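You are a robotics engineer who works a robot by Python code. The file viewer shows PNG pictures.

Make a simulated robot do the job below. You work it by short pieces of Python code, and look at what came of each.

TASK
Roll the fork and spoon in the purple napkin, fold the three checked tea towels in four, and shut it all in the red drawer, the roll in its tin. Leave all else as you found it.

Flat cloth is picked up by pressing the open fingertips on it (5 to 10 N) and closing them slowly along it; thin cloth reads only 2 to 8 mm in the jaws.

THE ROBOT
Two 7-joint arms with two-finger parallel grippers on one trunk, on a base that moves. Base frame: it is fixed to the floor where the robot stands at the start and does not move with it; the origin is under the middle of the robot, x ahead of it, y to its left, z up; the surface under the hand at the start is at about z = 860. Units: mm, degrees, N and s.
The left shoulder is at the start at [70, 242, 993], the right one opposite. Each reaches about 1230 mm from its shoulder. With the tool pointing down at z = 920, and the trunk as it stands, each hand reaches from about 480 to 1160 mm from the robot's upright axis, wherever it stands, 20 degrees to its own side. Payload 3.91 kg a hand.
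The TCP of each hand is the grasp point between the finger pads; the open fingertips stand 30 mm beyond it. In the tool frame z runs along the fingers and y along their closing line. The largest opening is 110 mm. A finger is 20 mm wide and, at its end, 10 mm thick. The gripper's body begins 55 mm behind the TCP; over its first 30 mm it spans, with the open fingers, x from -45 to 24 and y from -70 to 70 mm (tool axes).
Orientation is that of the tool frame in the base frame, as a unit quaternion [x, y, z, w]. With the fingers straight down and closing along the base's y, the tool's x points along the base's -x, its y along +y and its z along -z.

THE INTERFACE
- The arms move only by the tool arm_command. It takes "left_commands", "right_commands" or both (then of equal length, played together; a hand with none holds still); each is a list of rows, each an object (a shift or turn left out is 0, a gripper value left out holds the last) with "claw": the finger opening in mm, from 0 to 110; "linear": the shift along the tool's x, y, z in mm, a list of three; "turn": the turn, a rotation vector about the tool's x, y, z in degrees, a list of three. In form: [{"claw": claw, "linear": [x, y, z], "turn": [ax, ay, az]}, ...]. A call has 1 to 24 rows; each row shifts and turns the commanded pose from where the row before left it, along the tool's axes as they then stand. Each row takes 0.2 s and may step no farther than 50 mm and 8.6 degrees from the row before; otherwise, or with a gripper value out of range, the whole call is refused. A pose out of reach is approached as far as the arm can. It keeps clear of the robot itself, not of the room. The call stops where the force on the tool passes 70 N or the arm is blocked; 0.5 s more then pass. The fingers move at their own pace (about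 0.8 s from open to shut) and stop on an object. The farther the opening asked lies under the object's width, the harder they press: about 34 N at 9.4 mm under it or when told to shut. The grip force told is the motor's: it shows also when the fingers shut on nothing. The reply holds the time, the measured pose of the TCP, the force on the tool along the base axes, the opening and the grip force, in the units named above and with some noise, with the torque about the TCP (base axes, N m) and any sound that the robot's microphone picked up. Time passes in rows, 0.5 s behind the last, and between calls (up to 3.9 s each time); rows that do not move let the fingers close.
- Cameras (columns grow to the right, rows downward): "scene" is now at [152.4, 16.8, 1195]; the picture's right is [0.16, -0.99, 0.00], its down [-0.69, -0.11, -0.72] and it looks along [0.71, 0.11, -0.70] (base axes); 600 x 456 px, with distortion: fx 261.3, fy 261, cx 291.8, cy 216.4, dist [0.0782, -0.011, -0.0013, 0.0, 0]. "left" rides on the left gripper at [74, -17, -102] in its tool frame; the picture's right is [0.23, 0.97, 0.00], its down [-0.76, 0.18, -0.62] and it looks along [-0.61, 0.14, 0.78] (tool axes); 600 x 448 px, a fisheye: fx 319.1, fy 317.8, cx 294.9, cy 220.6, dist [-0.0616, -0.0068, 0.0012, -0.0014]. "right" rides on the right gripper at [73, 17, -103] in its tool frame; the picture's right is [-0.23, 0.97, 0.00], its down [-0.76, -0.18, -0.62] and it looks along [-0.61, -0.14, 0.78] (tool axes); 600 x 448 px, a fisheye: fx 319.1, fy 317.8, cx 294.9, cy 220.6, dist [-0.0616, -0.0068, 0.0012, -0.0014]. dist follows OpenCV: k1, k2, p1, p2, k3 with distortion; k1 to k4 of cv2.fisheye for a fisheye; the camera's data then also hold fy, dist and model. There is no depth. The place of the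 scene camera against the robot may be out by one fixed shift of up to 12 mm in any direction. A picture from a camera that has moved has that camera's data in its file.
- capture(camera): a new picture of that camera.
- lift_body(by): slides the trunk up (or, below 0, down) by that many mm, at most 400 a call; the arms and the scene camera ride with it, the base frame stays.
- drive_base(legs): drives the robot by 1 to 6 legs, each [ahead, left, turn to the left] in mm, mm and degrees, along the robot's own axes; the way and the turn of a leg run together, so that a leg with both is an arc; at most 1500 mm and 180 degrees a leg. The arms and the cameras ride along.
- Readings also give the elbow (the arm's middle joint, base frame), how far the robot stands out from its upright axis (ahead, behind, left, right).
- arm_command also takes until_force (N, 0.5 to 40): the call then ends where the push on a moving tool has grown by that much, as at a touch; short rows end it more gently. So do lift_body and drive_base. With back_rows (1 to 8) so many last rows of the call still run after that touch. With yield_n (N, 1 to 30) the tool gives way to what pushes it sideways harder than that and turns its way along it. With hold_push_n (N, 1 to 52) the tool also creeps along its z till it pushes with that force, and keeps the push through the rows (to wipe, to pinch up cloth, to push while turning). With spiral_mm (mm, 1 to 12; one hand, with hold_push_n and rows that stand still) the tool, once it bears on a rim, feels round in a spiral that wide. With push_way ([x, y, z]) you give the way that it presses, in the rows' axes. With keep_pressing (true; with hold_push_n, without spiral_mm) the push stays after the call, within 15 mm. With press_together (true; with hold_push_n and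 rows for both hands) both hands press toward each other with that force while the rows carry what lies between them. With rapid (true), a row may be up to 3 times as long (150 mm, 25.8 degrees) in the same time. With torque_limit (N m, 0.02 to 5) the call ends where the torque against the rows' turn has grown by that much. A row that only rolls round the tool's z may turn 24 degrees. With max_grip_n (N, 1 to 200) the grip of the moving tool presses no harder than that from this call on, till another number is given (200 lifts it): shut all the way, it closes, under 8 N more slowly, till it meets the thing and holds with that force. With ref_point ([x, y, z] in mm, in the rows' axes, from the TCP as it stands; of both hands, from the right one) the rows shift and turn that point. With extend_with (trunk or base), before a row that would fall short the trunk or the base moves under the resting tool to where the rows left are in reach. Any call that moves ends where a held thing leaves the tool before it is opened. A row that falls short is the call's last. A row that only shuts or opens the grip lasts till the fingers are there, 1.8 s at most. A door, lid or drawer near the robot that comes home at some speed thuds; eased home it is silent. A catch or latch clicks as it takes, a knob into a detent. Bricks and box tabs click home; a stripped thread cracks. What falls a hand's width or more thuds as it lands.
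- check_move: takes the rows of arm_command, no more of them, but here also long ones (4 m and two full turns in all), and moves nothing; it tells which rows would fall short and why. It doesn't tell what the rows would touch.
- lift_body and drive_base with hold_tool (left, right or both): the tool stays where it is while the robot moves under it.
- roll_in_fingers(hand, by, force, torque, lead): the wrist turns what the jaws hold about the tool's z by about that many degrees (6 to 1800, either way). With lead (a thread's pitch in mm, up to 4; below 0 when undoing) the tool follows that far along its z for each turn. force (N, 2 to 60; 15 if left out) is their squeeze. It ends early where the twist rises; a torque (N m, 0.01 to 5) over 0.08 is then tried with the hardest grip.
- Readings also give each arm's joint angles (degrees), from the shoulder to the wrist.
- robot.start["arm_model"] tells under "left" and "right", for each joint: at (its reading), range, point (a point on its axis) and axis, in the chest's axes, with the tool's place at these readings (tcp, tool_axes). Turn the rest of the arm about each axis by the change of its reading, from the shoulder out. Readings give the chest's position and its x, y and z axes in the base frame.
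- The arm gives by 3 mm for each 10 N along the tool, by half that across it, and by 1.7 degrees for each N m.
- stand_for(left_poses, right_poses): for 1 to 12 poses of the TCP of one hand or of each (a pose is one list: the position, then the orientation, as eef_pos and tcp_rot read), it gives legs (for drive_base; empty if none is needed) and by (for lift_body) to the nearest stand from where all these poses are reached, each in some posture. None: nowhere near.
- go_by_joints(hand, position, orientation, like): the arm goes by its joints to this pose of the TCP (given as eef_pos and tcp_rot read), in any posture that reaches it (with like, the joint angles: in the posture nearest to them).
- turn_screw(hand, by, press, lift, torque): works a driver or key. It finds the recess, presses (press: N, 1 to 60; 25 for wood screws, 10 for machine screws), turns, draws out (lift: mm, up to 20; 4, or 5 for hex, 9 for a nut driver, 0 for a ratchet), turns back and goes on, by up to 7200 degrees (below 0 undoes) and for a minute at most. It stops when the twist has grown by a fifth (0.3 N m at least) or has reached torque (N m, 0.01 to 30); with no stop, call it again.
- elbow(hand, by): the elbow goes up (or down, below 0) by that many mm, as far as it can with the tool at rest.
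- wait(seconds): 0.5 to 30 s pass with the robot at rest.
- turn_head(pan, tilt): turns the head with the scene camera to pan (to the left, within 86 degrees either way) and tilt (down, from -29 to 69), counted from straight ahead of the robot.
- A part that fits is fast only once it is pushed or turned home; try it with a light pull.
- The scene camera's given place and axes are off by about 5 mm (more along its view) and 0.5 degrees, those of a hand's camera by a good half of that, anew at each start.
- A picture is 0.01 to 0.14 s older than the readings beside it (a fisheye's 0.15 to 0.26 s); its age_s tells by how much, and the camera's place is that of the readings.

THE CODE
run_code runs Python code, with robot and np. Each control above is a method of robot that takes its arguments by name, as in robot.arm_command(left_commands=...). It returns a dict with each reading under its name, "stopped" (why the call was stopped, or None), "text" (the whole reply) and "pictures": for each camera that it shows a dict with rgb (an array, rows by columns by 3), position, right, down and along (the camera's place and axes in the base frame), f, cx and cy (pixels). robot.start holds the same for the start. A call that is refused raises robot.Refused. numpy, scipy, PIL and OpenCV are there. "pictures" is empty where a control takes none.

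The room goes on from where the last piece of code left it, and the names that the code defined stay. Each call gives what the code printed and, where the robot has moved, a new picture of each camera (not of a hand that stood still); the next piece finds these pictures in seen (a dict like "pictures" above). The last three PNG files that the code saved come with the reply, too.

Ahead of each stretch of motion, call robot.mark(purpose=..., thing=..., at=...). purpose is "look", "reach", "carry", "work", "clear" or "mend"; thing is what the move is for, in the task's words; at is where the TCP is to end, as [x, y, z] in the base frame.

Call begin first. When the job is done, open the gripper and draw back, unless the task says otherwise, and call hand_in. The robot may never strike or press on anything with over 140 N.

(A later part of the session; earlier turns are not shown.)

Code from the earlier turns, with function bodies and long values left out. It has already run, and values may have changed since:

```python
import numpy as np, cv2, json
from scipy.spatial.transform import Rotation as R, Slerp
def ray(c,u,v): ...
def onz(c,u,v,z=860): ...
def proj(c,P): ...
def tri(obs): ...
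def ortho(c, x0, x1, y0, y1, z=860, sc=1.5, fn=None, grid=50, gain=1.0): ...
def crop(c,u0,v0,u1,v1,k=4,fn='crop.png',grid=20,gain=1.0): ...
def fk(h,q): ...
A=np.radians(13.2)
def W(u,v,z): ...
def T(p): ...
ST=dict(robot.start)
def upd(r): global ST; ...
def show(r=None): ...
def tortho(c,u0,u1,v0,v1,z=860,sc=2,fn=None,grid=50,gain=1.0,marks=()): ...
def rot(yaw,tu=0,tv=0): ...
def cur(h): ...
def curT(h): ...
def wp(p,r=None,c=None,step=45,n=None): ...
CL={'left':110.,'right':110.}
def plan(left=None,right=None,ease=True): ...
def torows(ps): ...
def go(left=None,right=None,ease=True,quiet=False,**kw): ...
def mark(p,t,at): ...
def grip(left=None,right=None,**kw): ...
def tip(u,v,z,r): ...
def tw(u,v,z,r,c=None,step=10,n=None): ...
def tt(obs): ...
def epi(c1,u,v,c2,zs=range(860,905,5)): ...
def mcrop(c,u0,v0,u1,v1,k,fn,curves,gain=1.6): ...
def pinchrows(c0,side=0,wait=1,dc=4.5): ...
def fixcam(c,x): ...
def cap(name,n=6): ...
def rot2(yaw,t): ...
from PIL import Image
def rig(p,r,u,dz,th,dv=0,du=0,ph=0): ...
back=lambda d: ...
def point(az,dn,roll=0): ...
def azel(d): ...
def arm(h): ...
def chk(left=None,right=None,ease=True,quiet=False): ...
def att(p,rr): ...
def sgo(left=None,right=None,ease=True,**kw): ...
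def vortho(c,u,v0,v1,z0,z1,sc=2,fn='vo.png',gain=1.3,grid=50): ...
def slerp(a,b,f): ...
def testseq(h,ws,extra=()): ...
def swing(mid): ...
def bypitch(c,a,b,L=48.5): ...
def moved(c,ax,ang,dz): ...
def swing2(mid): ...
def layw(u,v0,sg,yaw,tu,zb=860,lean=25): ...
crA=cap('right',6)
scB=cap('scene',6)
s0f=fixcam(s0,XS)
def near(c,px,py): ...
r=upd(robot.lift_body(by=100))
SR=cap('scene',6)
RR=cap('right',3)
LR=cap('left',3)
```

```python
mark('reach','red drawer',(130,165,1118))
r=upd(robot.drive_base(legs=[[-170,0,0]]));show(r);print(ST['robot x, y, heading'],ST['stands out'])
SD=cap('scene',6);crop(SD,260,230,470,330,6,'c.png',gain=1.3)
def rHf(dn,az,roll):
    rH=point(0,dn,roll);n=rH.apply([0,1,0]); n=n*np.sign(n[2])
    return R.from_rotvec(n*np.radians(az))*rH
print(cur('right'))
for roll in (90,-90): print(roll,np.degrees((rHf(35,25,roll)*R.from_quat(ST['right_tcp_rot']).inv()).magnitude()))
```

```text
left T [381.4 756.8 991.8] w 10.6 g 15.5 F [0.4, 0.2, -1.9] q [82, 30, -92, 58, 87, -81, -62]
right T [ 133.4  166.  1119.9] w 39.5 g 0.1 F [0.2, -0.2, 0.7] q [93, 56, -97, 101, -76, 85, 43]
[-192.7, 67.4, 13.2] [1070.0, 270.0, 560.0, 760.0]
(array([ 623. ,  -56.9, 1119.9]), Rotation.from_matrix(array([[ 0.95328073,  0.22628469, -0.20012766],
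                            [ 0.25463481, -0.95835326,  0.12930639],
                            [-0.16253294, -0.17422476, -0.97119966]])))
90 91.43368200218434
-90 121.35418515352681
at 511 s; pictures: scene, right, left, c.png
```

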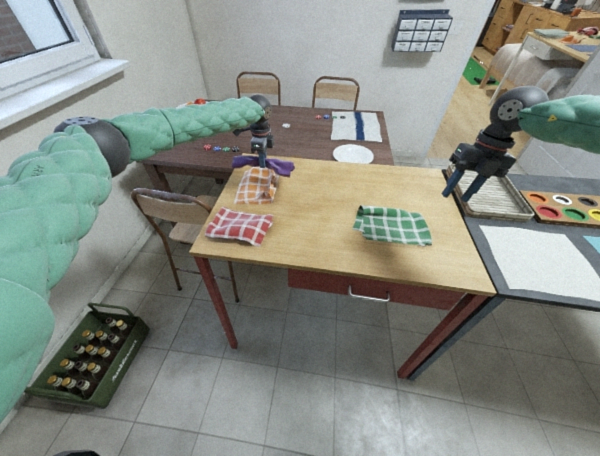

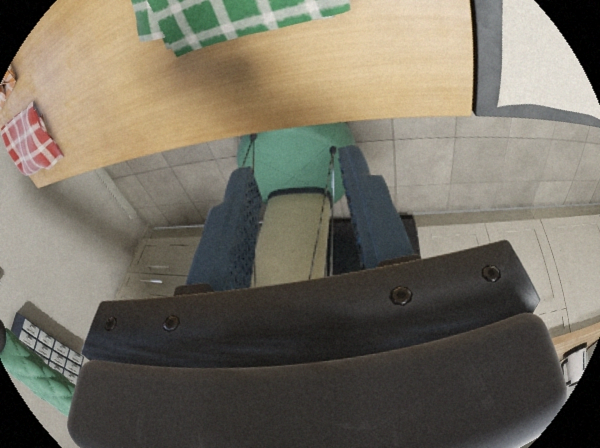

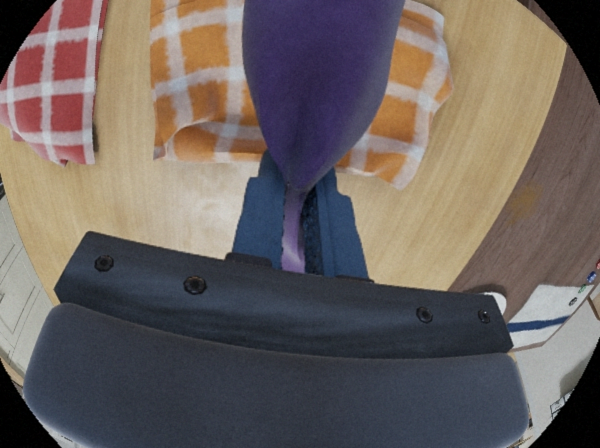

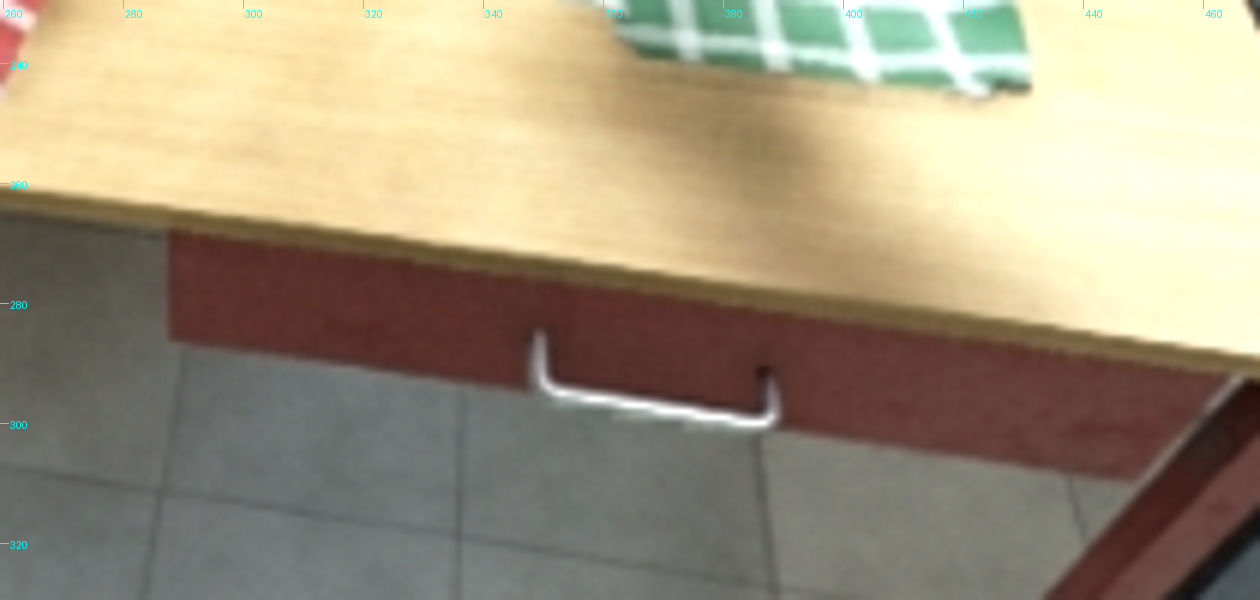

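```python
print(tt([(s0f,296,268),(scB,380,339),(SD,369,297.5)]))
rH=rHf(35,25,90);zH=T(W(0,0,0)+rH.apply([0,0,1.]))
bar=np.array([-21,327,779.])
pre=bar-55*zH
r0=R.from_quat(ST['right_tcp_rot'])
ws=[tw(-45,255,920,slerp(r0,rH,0.7),c=34,step=45),tw(*pre,rH,c=30,step=35)]
print(testseq('right',ws+[tw(*(bar+15*zH),rH,step=45),tw(*(bar+15*zH+[-340,0,0]),rH,step=45)]))
mark('reach','red drawer',tuple(bar-85*zH))
r=sgo(right=ws)
RH=cap('right',6);SH=cap('scene',6)
Image.fromarray(np.clip(RH['rgb']*1.4,0,255).astype(np.uint8)).resize((1200,896),Image.BICUBIC).save('h.png')
```

```text
(array([-24.8, 327.8, 788. ]), array([1.4, 0.5, 1.8]))
every row is in reach
left T [381.6 756.7 991.1] w 10.6 g 15.8 F [0.3, 0.2, -1.9] q [82, 30, -92, 58, 87, -81, -62]
right T [-84.3 291.2 822.7] w 30.6 g 0.1 F [0.2, -0.3, 0.6] q [-15, 36, -22, 127, -164, 38, 118]
at 516 s; pictures: scene, right, h.png
```

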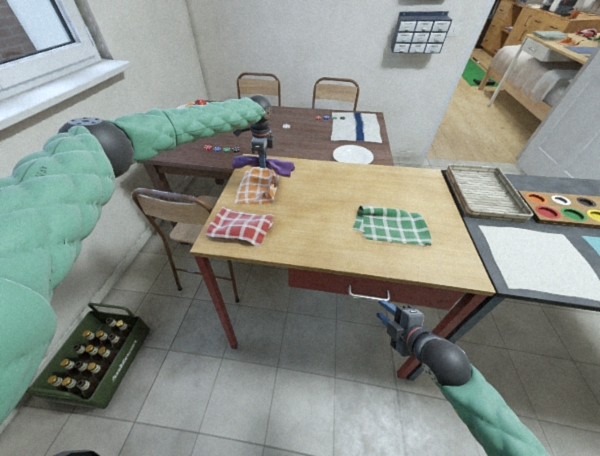

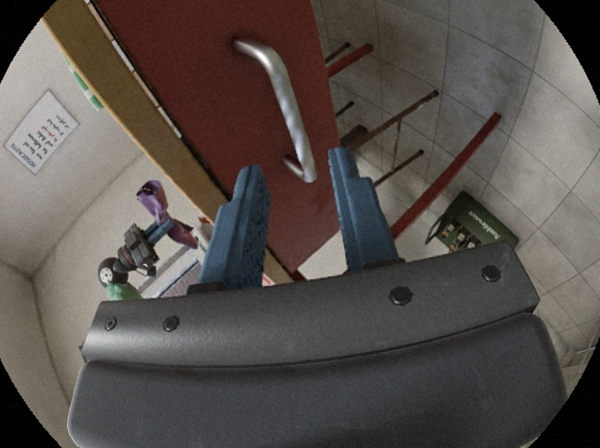

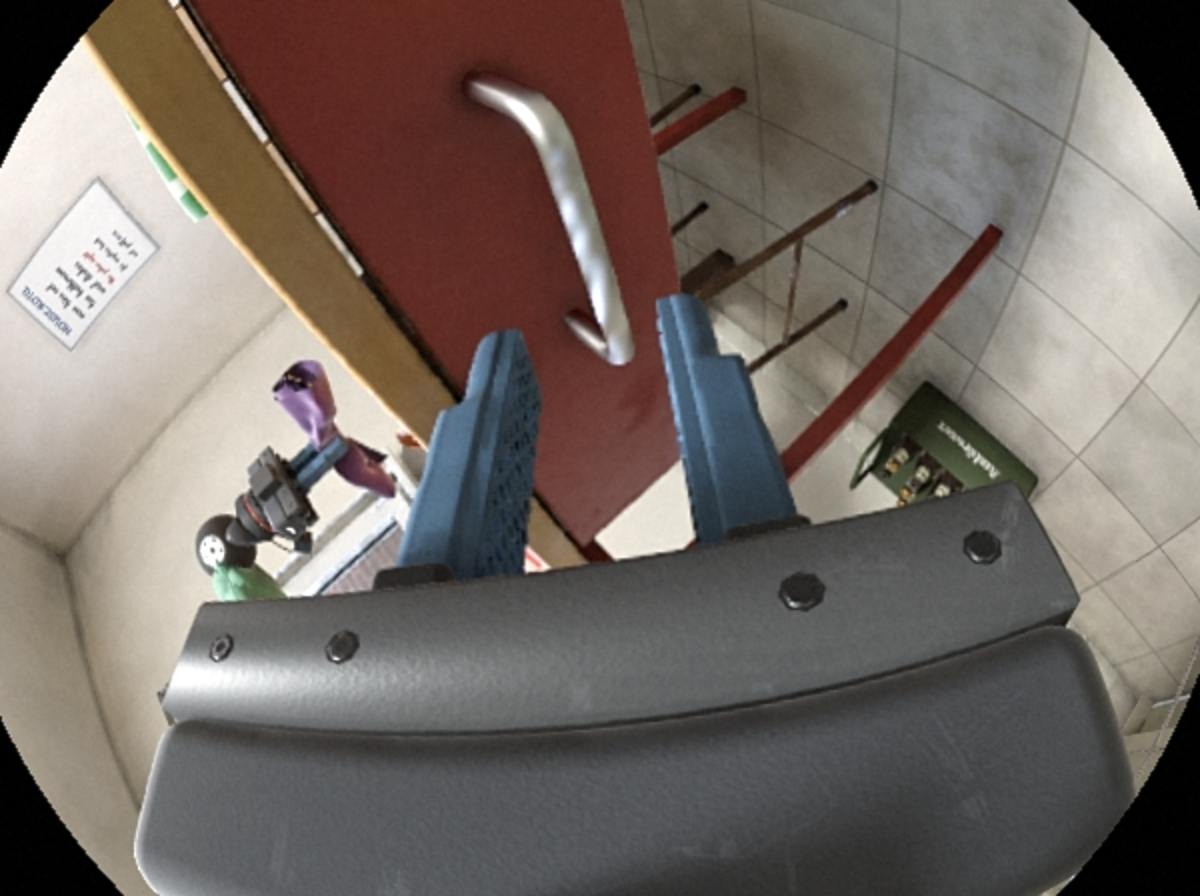

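```python
for nm,a,b,d in [('postR',(237,43.5),(387,291.5),(403,328.5)),('postL',(286,160),(349.5,284.5),(353.5,320.5)),('barR',(269,56),(388,299),(404,341.5)),('barL',(310.5,176),(350.5,293.5),(355,333.5))]:
    print(nm,tt([(RH,*a),(SD,*b)]),tt([(RH,*a),(scB,*d)]))
# bar line: plane through the hand camera and the bar
o=T(RH['position'])
for px in [(280,85),(291,113),(302,146)]:
    p=T(onz(RH,*px,779));d=p-o
    print(px,[ (z,(o+d*(z-o[2])/d[2]).round(1)) for z in (776,780,784)])
crop(RH,110,160,220,270,8,'c.png',gain=1.5)
```

```text
postR (array([  9.9, 269.4, 780. ]), array([0.6, 0.6])) (array([ 13.4, 269. , 780.3]), array([1.8, 1.8]))
postL (array([ 11.5, 388.3, 780. ]), array([1.8, 1.8])) (array([ 11.6, 388.7, 779.6]), array([1.6, 1.6]))
barR (array([-17.1, 269.9, 778.9]), array([1.3, 1.3])) (array([-16.8, 270.1, 778.6]), array([1.2, 1.2]))
barL (array([-19. , 384.4, 778.2]), array([1.4, 1.4])) (array([-19. , 384.7, 777.8]), array([1., 1.]))
(280, 85) [(776, array([-15.1, 294.8, 776. ])), (780, array([-22.7, 288.3, 780. ])), (784, array([-30.3, 281.7, 784. ]))]
(291, 113) [(776, array([-17.4, 317.4, 776. ])), (780, array([-24.8, 309.5, 780. ])), (784, array([-32.3, 301.7, 784. ]))]
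(302, 146) [(776, array([-18.3, 350.1, 776. ])), (780, array([-25.7, 340.4, 780. ])), (784, array([-33.1, 330.6, 784. ]))]
at 516 s; pictures: c.png
```

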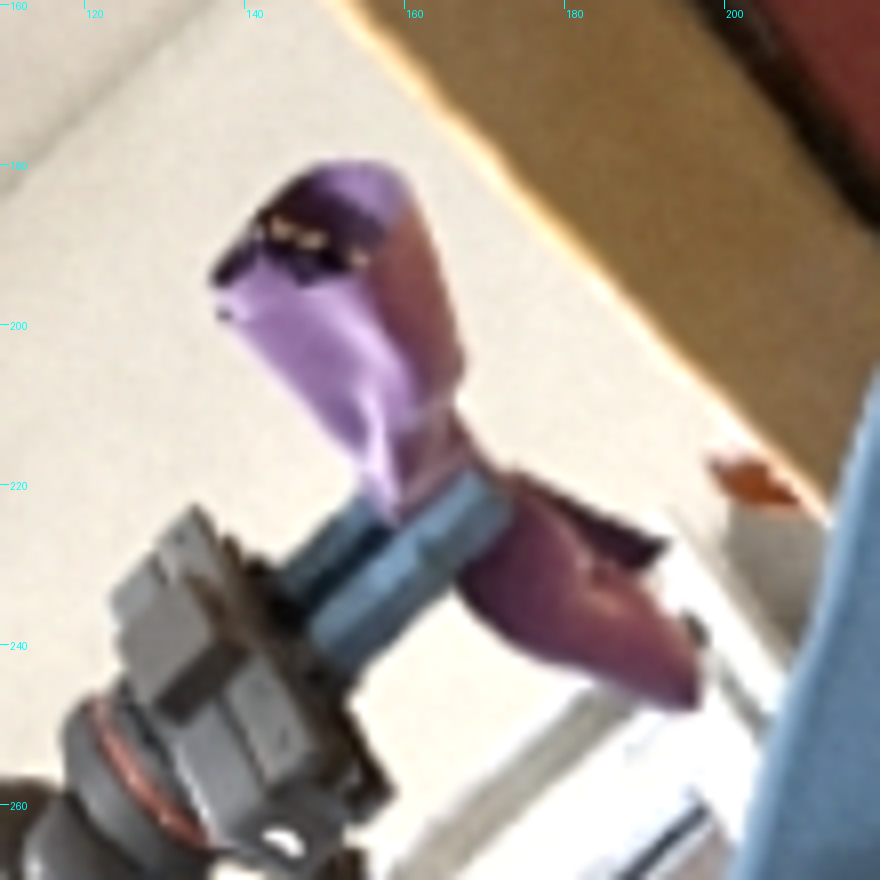

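```python
bar=np.array([-22.5,329,779.]);g=bar+16*zH
mark('reach','red drawer',tuple(g-30*zH))
r=sgo(right=[tw(*g,rH,c=26,step=16)])
if not r['stopped'] and np.linalg.norm(ST['right_force'])<6:
    r=grip(right=0,max_grip_n=200)
    if 5<ST['right_width']<14:
        mark('work','red drawer',tuple(g-30*zH+[-190,0,0]))
        r=sgo(right=[tw(*(g+[-15,0,0]),rH,step=5),tw(*(g+[-190,0,0]),rH,step=18)],yield_n=8)
        print(r['text'][-300:])
SH=cap('scene',6);crop(SH,240,220,500,400,5,'c.png',gain=1.3)
```

```text
left T [381.3 758.  991.1] w 10.6 g 15.6 F [0.2, 0.2, -2.1] q [82, 30, -92, 58, 87, -81, -62]
right T [-32.7 322.8 786.1] w 27.6 g 0.0 F [0.4, -0.3, 0.4] q [-11, 25, -20, 119, -160, 39, 105]
left T [381.2 758.1 991.3] w 10.6 g 15.5 F [0.4, 0.3, -1.9] q [82, 30, -92, 58, 87, -81, -62]
right T [-32.5 322.6 787.4] w 9.9 g 33.8 F [0.0, -0.8, 4.1] q [-11, 26, -20, 119, -159, 40, 104]
left T [381.2 757.3 991.4] w 10.6 g 15.3 F [0.3, 0.1, -2.1] q [82, 30, -92, 57, 87, -81, -62]
right T [-221.3  319.6  787.5] w 9.9 g 34.1 F [6.3, -6.8, 3.8] q [-35, 23, -14, 132, -164, 33, 98]
80.0, -270.0]
trunk travel left (down, up): [-787.0, 153.0]
robot x, y, heading: [-192.6, 67.4, 13.2]
stands out: [1070.0, 280.0, 560.0, 530.0]
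chest position: [-184.0, 72.3, 1341.5]
chest axes: [[0.9734, 0.2288, -0.0068], [-0.2288, 0.9735, 0.0003], [0.0067, 0.0013, 1.0]]
head pan, tilt: [9.1, 43.7]
at 522 s; pictures: scene, right, c.png
```

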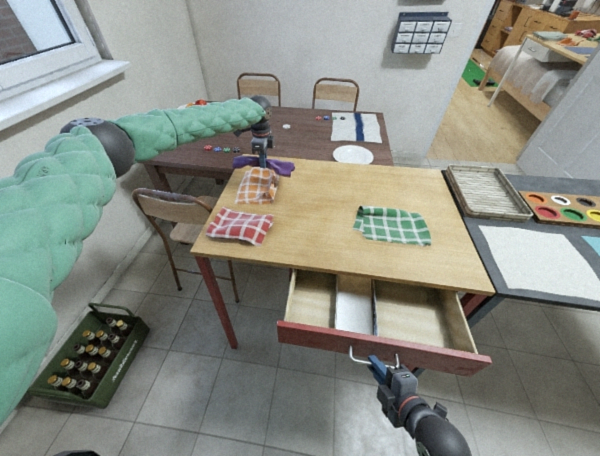

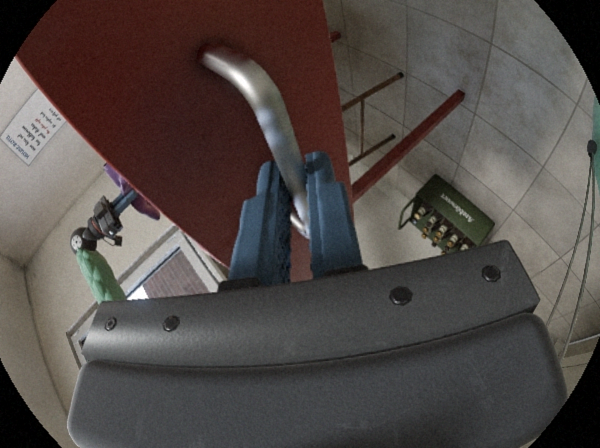

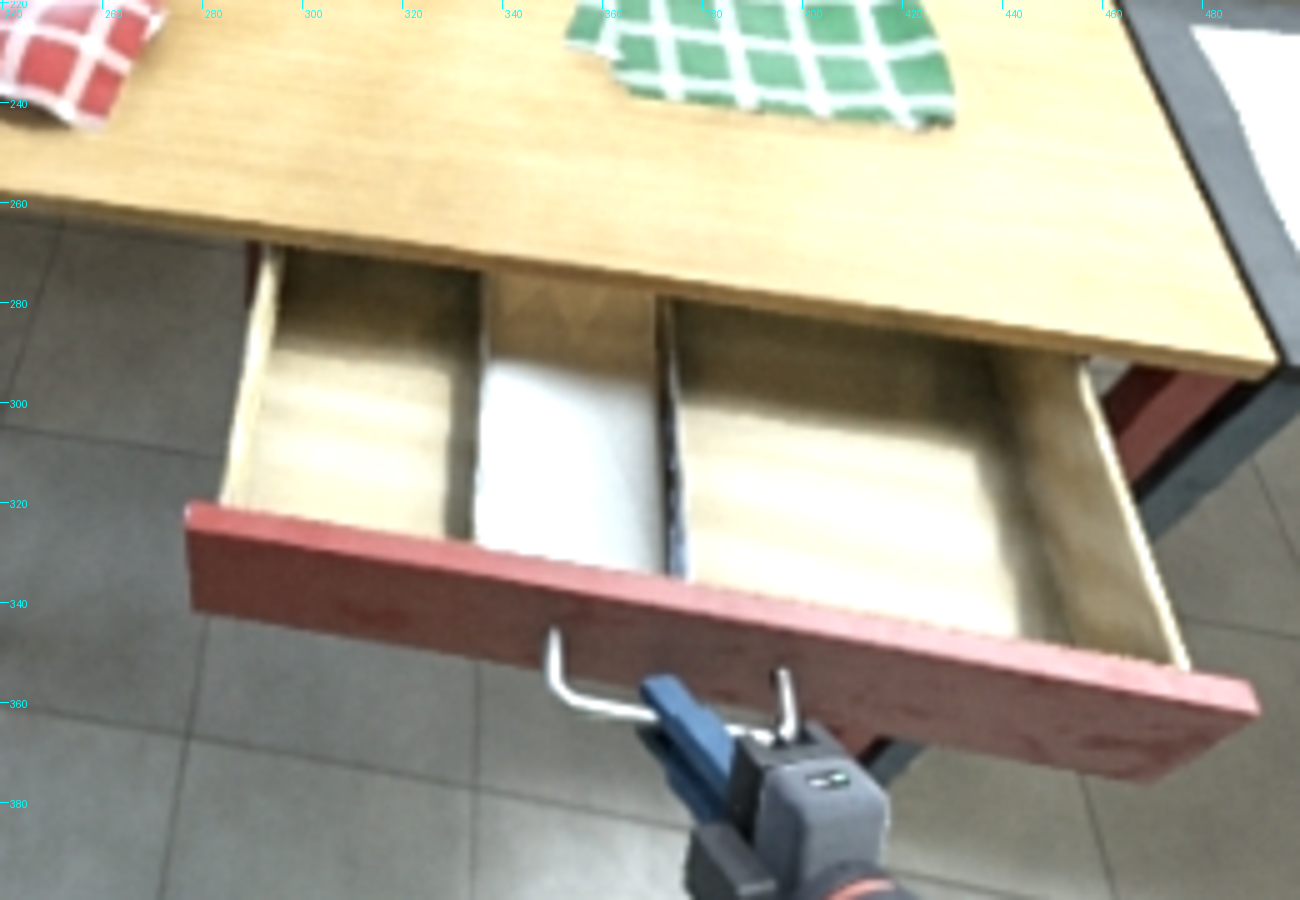

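```python
p=curT('right');rc=R.from_quat(ST['right_tcp_rot'])
tg=p+[-160,-3.5,0]
mark('work','red drawer',tuple(tg))
r=sgo(right=[wp(tuple(tg),rc,step=10)],ease=False,yield_n=6,until_force=12)
SH=cap('scene',6);crop(SH,240,240,540,456,4,'c.png',gain=1.2)
```

```text
STOPPED: stopped in row 16 (right hand): the force on the tool changed by as much as was asked; the commanded pose now lies on the row's line, as far along as the tool got
left T [380.6 757.9 991.9] w 10.6 g 15.3 F [0.2, 0.0, -1.8] q [82, 30, -92, 57, 87, -81, -63]
right T [-362.3  316.8  787.5] w 9.9 g 33.6 F [-0.7, 2.0, 0.4] q [-54, 23, -12, 136, -163, 21, 90]
at 529 s; pictures: scene, right, c.png
```

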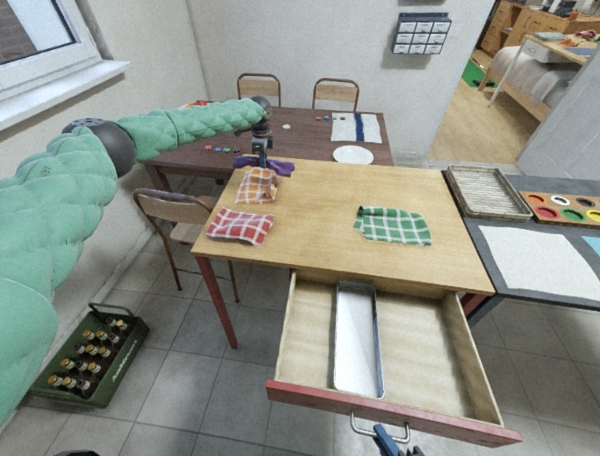

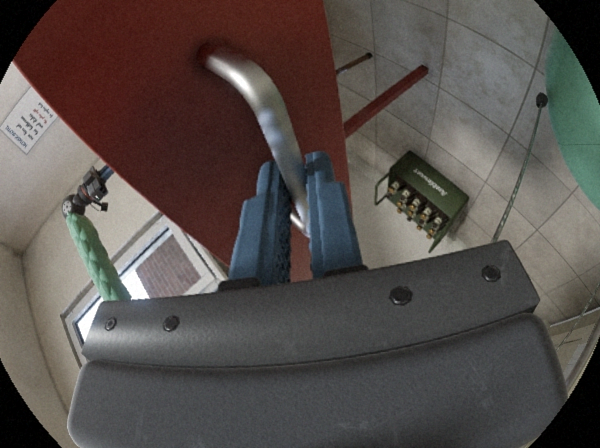

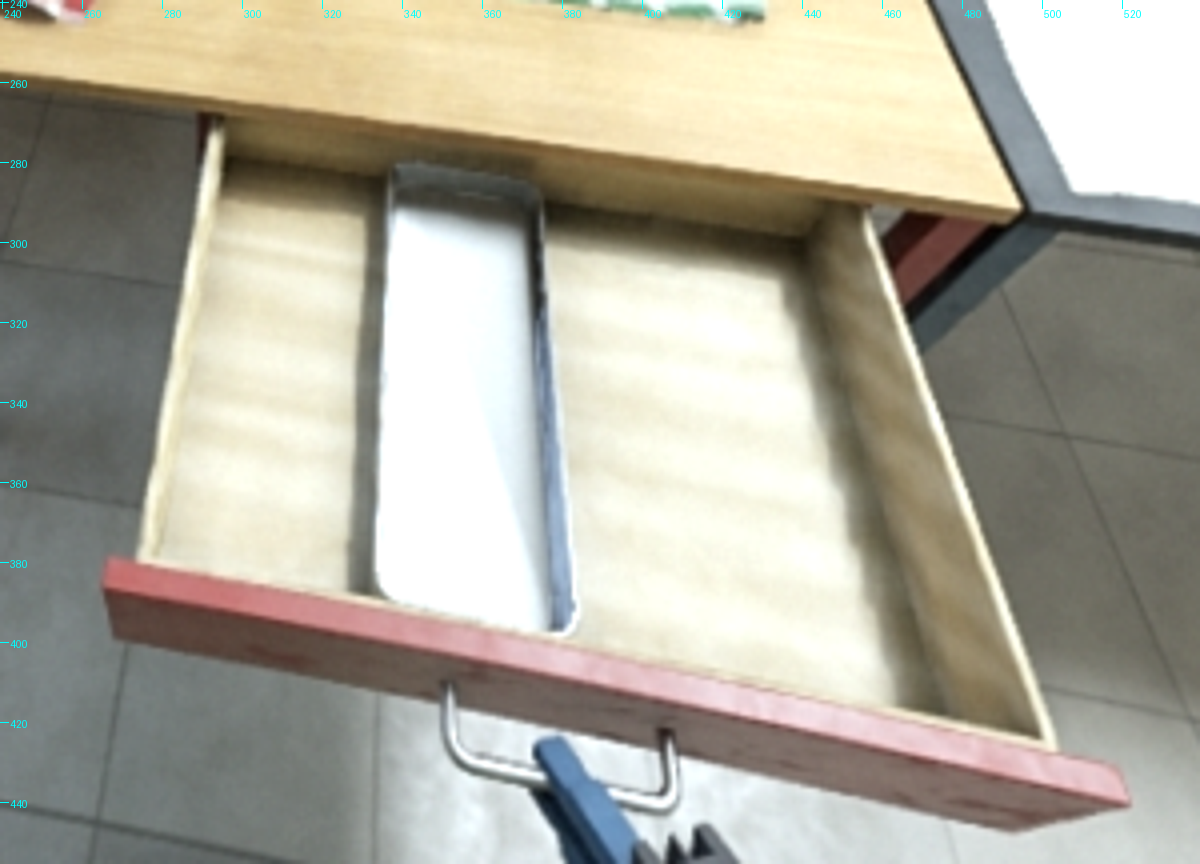

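```python
SE=cap('scene',8)
tortho(SE,-380,80,30,630,z=738,sc=2,fn='a.png',gain=1.0)
tortho(SE,-380,80,30,630,z=822,sc=2,fn='b.png',gain=1.0)
for nm,px in [('tin far L',(337,281)),('tin far R',(374.5,286)),('tin near L',(333,388)),('tin near R',(384,395)),('floor far L',(296,278.5)),('floor far R',(441,299)),('tin floor far L',(339,287)),('tin floor far R',(372,292))]:
    print(nm,[T(onz(SE,*px,z)).round() [:2].tolist() for z in (735,750,765,780)])
for nm,px in [('front top L',(266,379.5)),('front top R',(520,431)),('side L near',(276,378)),('side R near',(502,426)),('side L far',(293,269)),('side R far',(456,291.5))]:
    print(nm,[T(onz(SE,*px,z)).round() [:2].tolist() for z in (805,820,835)])
```

```text
tin far L [[46.0, 425.0], [36.0, 426.0], [27.0, 428.0], [17.0, 429.0]]
tin far R [[49.0, 296.0], [40.0, 300.0], [30.0, 304.0], [20.0, 308.0]]
tin near L [[-274.0, 424.0], [-278.0, 425.0], [-282.0, 427.0], [-286.0, 428.0]]
tin near R [[-265.0, 295.0], [-269.0, 299.0], [-273.0, 302.0], [-277.0, 306.0]]
floor far L [[31.0, 569.0], [22.0, 568.0], [12.0, 567.0], [3.0, 566.0]]
floor far R [[40.0, 86.0], [31.0, 94.0], [21.0, 102.0], [12.0, 110.0]]
tin floor far L [[23.0, 417.0], [14.0, 419.0], [5.0, 420.0], [-4.0, 422.0]]
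tin floor far R [[24.0, 306.0], [15.0, 310.0], [6.0, 314.0], [-3.0, 317.0]]
front top L [[-302.0, 593.0], [-306.0, 591.0], [-309.0, 589.0]]
front top R [[-291.0, 38.0], [-295.0, 47.0], [-299.0, 57.0]]
side L near [[-295.0, 570.0], [-299.0, 568.0], [-303.0, 567.0]]
side R near [[-290.0, 71.0], [-294.0, 80.0], [-298.0, 89.0]]
side L far [[22.0, 579.0], [12.0, 578.0], [2.0, 576.0]]
side R far [[31.0, 72.0], [20.0, 81.0], [10.0, 90.0]]
at 529 s; pictures: a.png, b.png
```

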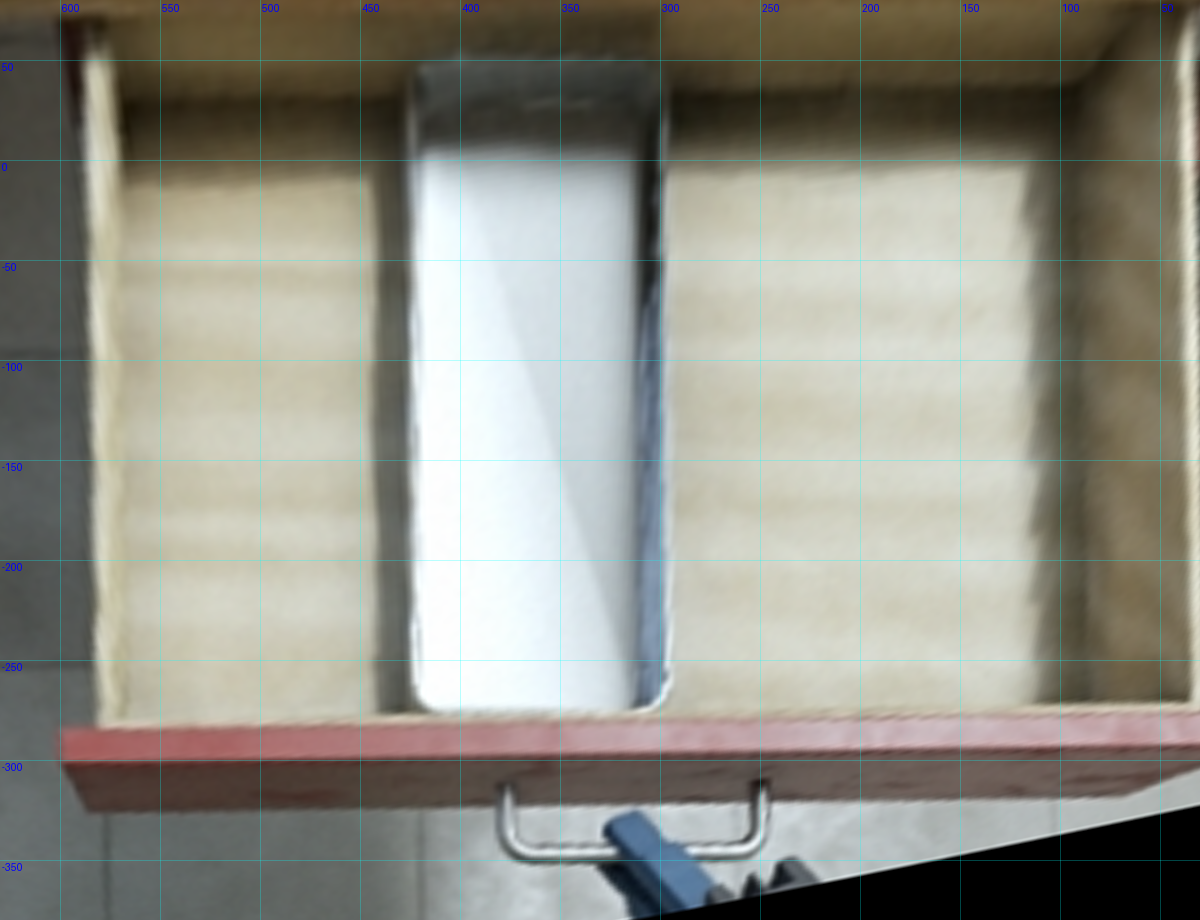

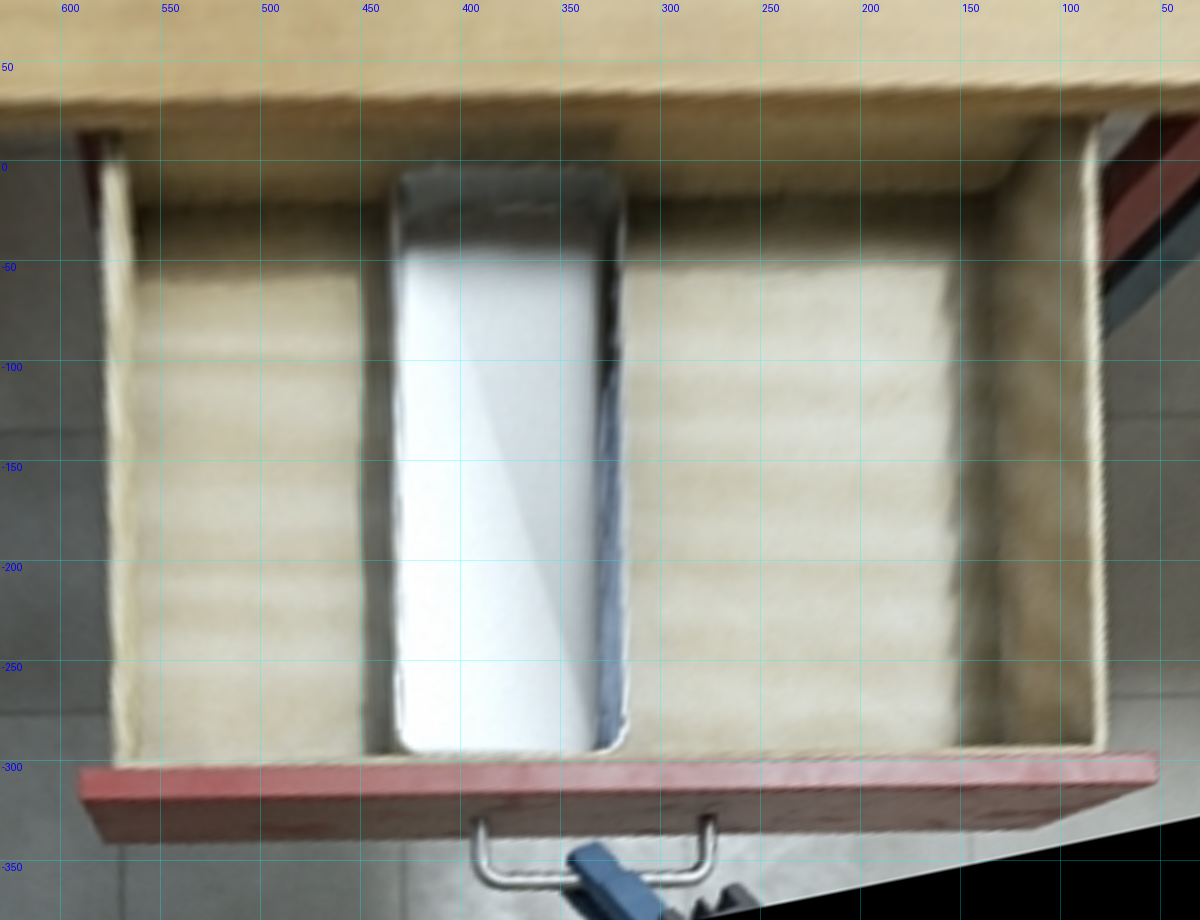

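```python
ws=[wp((120,560,1000),rot(-50),step=32),wp((-110,385,965),rot(-5),step=32),wp((-143,366,935),rot(0),step=20)]
print(testseq('left',ws+[wp((-135,366,770),rot(0))]))
mark('carry','napkin roll',(-143,366,935))
r=sgo(ws)
SF=cap('scene',6);LF=cap('left',6);crop(SF,280,230,460,420,5,'c.png',gain=1.1)
tortho(LF,-330,80,200,560,z=775,sc=2,fn='o.png',gain=1.2)
```

```text
every row is in reach
left T [-143.1  364.7  934.8] w 10.3 g 15.6 F [0.4, 0.2, -1.8] q [68, 19, -96, 120, 66, -90, 102]
right T [-362.3  316.6  787.5] w 9.9 g 34.7 F [-1.4, 7.9, 0.5] q [-54, 24, -12, 136, -163, 21, 90]
at 536 s; pictures: scene, left, c.png, o.png
```

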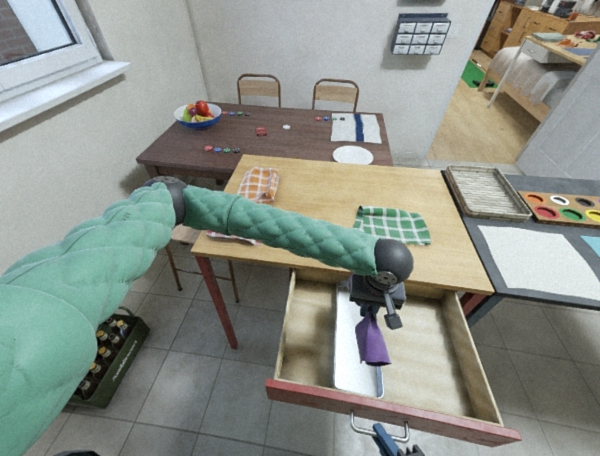

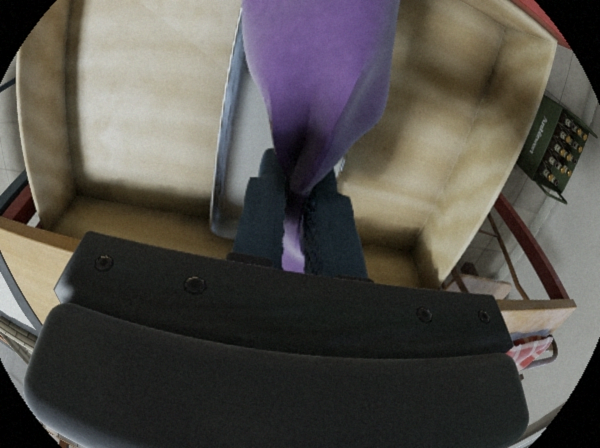

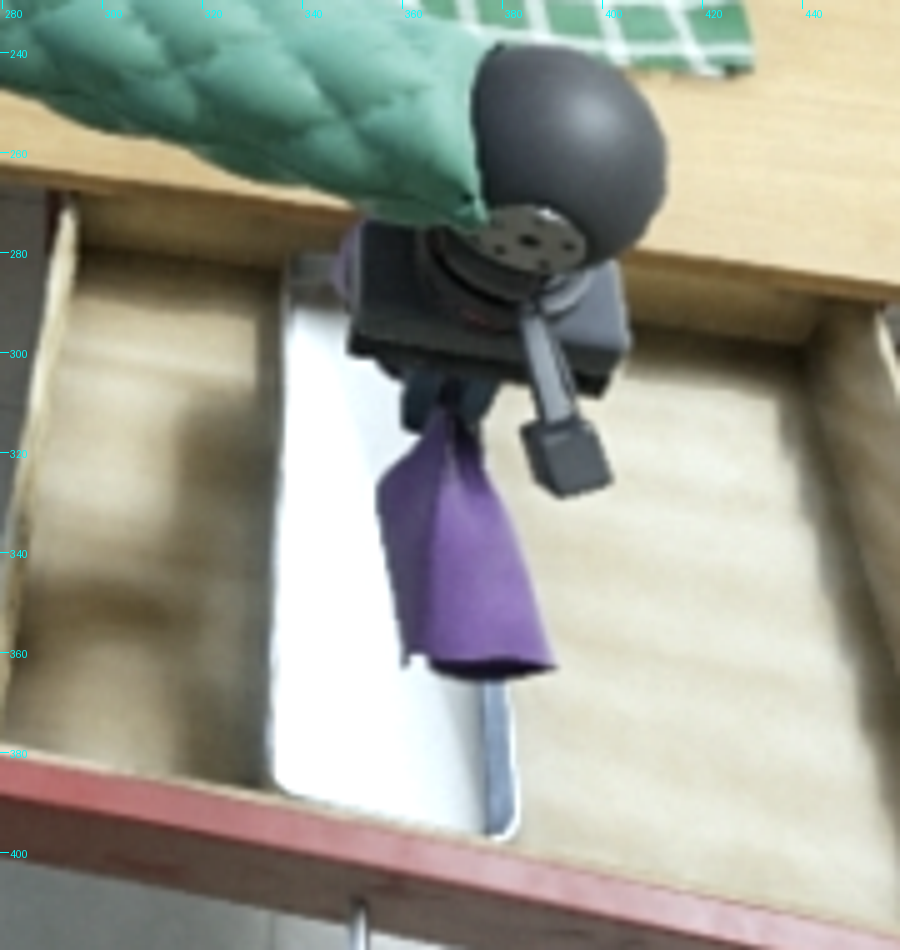

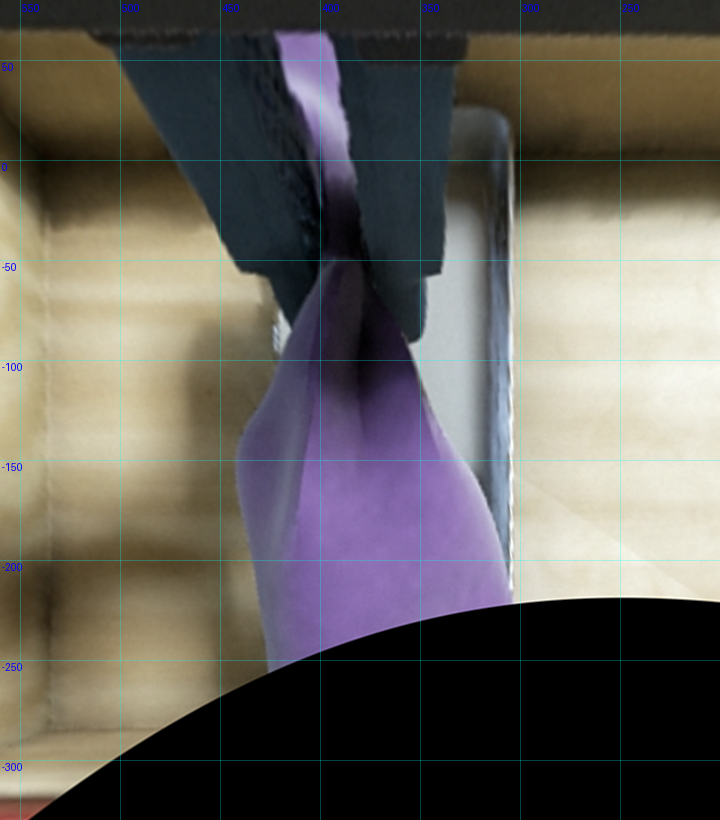

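```python
for px in [(360,362),(365,362),(390,363),(378,365),(346,284),(355,327)]:
    print(px,[T(onz(SF,*px,z)).round()[:2].tolist() for z in (880,900,920)])
print('tin far R',tt([(SE,374,286),(LF,212,232)]),'floor far R',tt([(SE,441,299),(LF,76,196)]),'floor far L',tt([(SE,296,278.5),(LF,413,256)]))
print('flap',tt([(SF,355,327),(LF,380,120)]))
crop(LF,180,0,440,290,4,'c.png',gain=1.5)
```

```text
(360, 362) [[-251.0, 378.0], [-258.0, 382.0], [-265.0, 385.0]]
(365, 362) [[-249.0, 367.0], [-256.0, 371.0], [-263.0, 375.0]]
(390, 363) [[-240.0, 311.0], [-248.0, 317.0], [-255.0, 323.0]]
(378, 365) [[-250.0, 338.0], [-257.0, 343.0], [-263.0, 348.0]]
(346, 284) [[-54.0, 412.0], [-66.0, 414.0], [-79.0, 417.0]]
(355, 327) [[-173.0, 388.0], [-182.0, 391.0], [-191.0, 395.0]]
tin far R (array([ 26. , 307.1, 770.8]), array([0.2, 0.2])) floor far R (array([ 47.,  83., 727.]), array([1.7, 1.7])) floor far L (array([ 26.2, 567.5, 748.9]), array([3.5, 3.5]))
flap (array([-182.4,  393.3,  907. ]), array([2.9, 2.9]))
at 536 s; pictures: c.png
```

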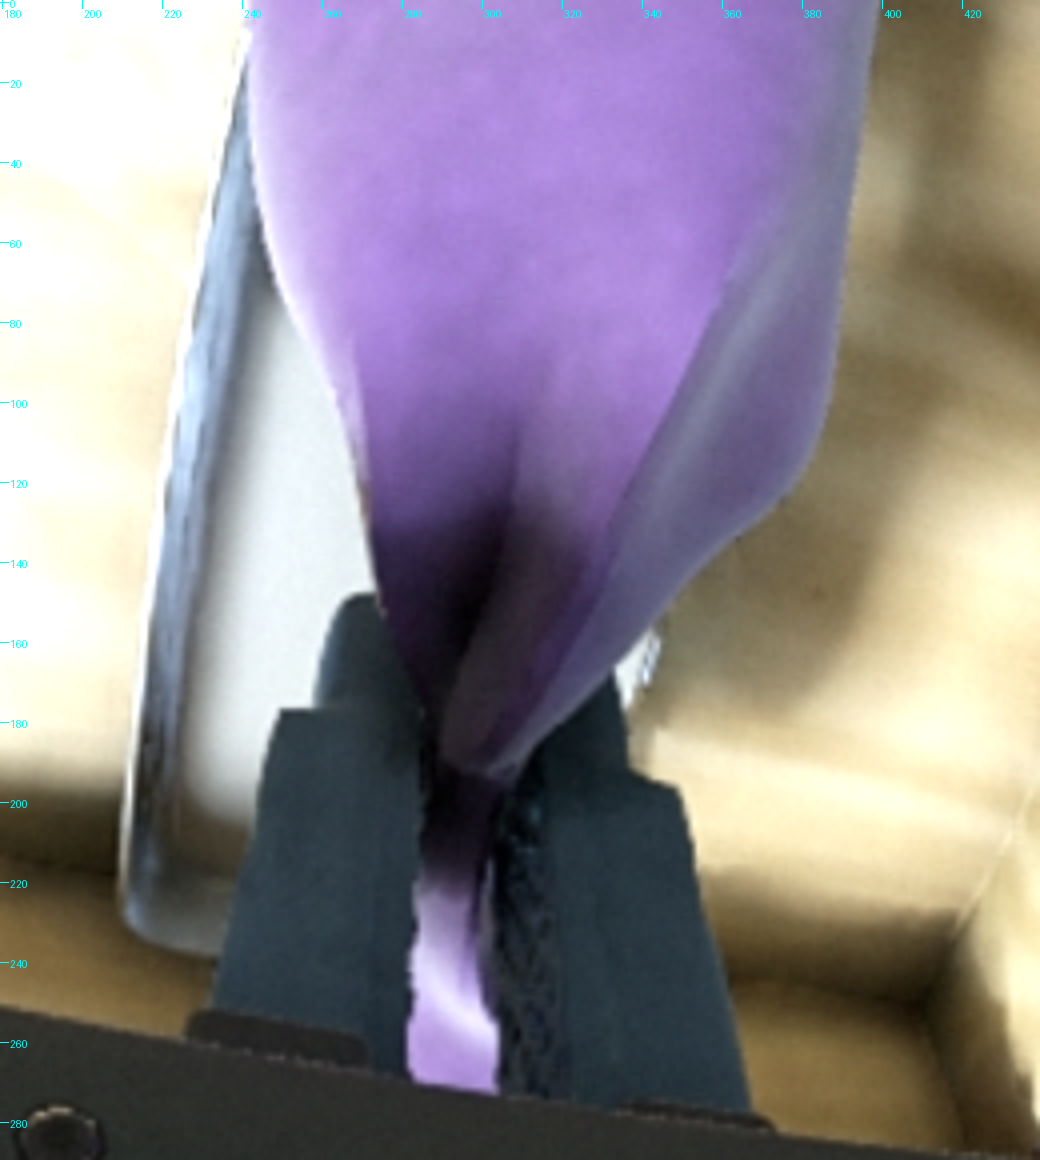

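```python
mark('carry','napkin roll',(-133,371,768))
r=sgo([tw(-143,362,815,rot(-3),step=22),tw(-134,361,762,rot(-4),step=14)])
r=sgo([tw(-133,370,745,rot(-4),step=4),tw(-133,372,732,rot(-4),step=2.5)],ease=False,until_force=3.5)
SF=cap('scene',6);crop(SF,300,260,430,410,6,'c.png',gain=1.1)
```

```text
left T [-132.2  361.7  791.3] w 10.3 g 15.7 F [0.2, -0.1, -1.7] q [62, 18, -103, 110, 56, -81, 94]
right T [-362.2  316.6  787.5] w 9.9 g 33.9 F [-0.5, 7.8, 0.3] q [-54, 24, -12, 136, -163, 21, 90]
STOPPED: stopped in row 8 (left hand): the force on the tool changed by as much as was asked; the commanded pose now lies on the row's line, as far along as the tool got
left T [-133.8  369.7  773.1] w 7.0 g 15.7 F [0.2, -0.1, -1.1] q [61, 18, -104, 109, 56, -79, 93]
right T [-362.2  316.5  787.4] w 9.9 g 34.2 F [-0.4, 0.6, 2.0] q [-54, 24, -12, 136, -163, 21, 90]
at 544 s; pictures: scene, left, c.png
```

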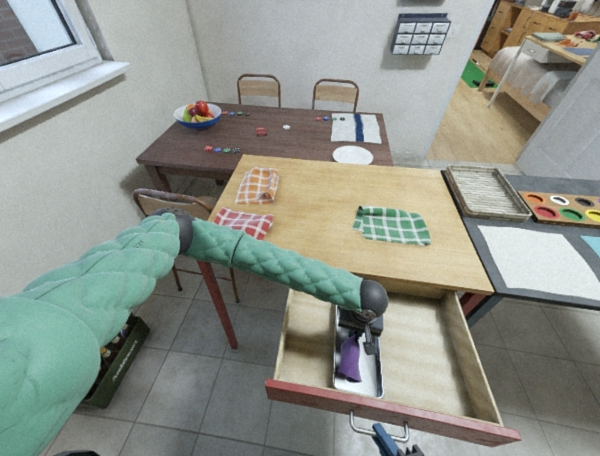

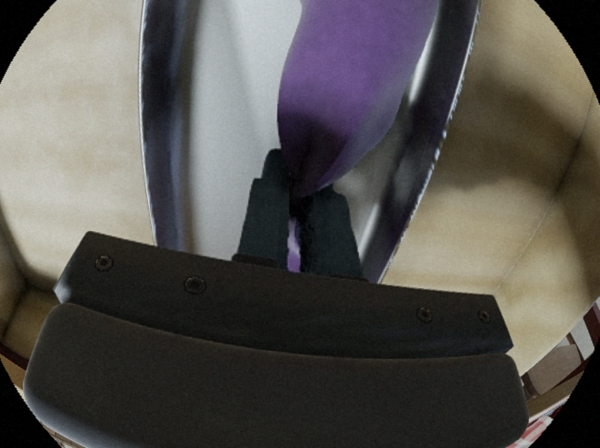

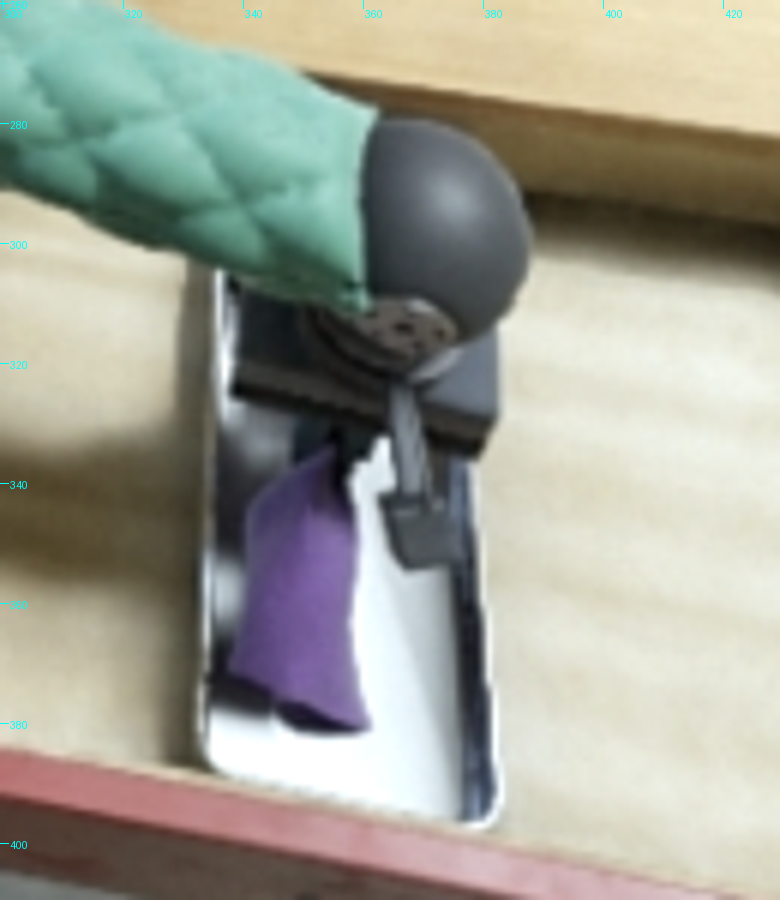

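```python
mark('clear','napkin roll',(-125,360,930))
r=sgo([tw(-134,369,744,rot(-4),c=56,n=5),tw(-134,368,800,rot(-4),c=56,step=18),tw(-120,355,905,rot(0),c=56,step=35)],max_grip_n=200)
SF=cap('scene',6);crop(SF,300,260,430,410,6,'c.png',gain=1.1)
LG=cap('left',6)
```

```text
left T [-119.2  356.1  935.2] w 56.4 g 0.0 F [0.3, 0.0, -1.1] q [68, 18, -94, 117, 67, -89, 99]
right T [-362.3  316.5  787.5] w 9.9 g 34.8 F [2.3, 1.0, 0.3] q [-54, 23, -12, 136, -163, 21, 90]
at 549 s; pictures: scene, left, c.png
```

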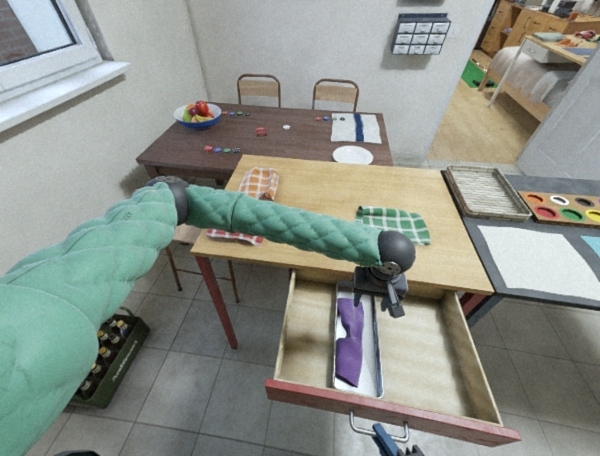

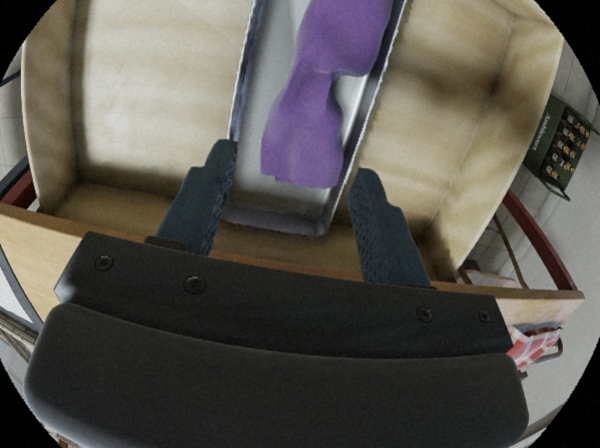

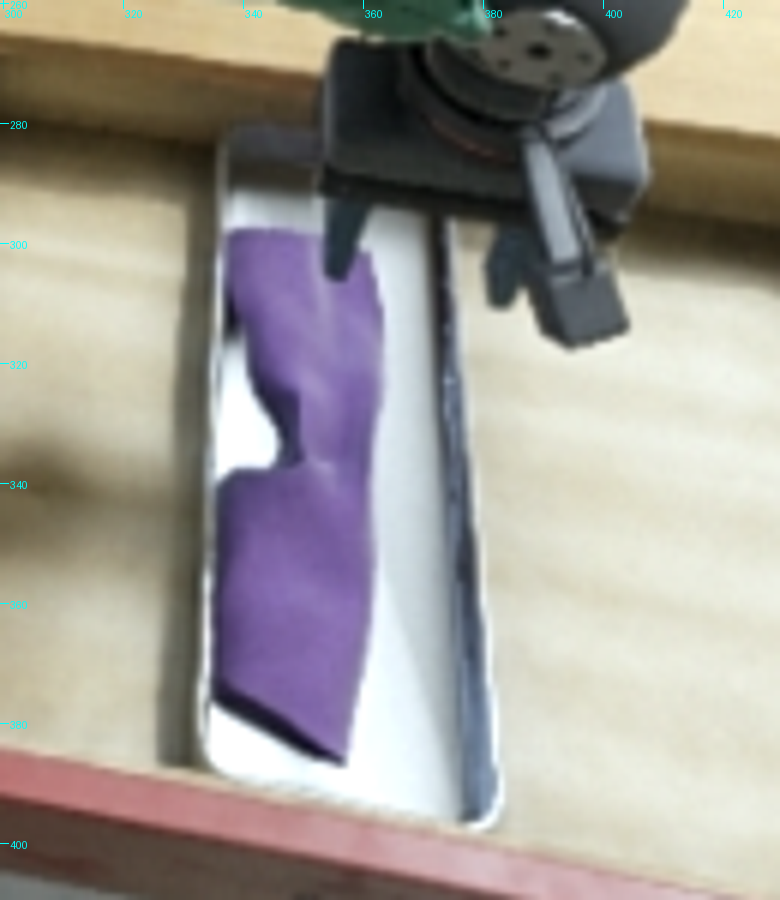

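```python
crop(LG,210,0,430,250,4,'a.png',gain=1.5)
tortho(LG,-260,60,280,460,z=752,sc=3,fn='b.png',gain=1.5)
tortho(SF,-310,60,280,460,z=752,sc=2.6,fn='o.png',gain=1.1)
print(tt([(SF,349,336),(LG,332,73)]),tt([(SF,338,298),(LG,337,187)]))
```

```text
(array([-144.9,  383.7,  754.8]), array([0.2, 0.2])) (array([-33.2, 420.1, 761.7]), array([0.7, 0.7]))
at 549 s; pictures: a.png, b.png, o.png
```

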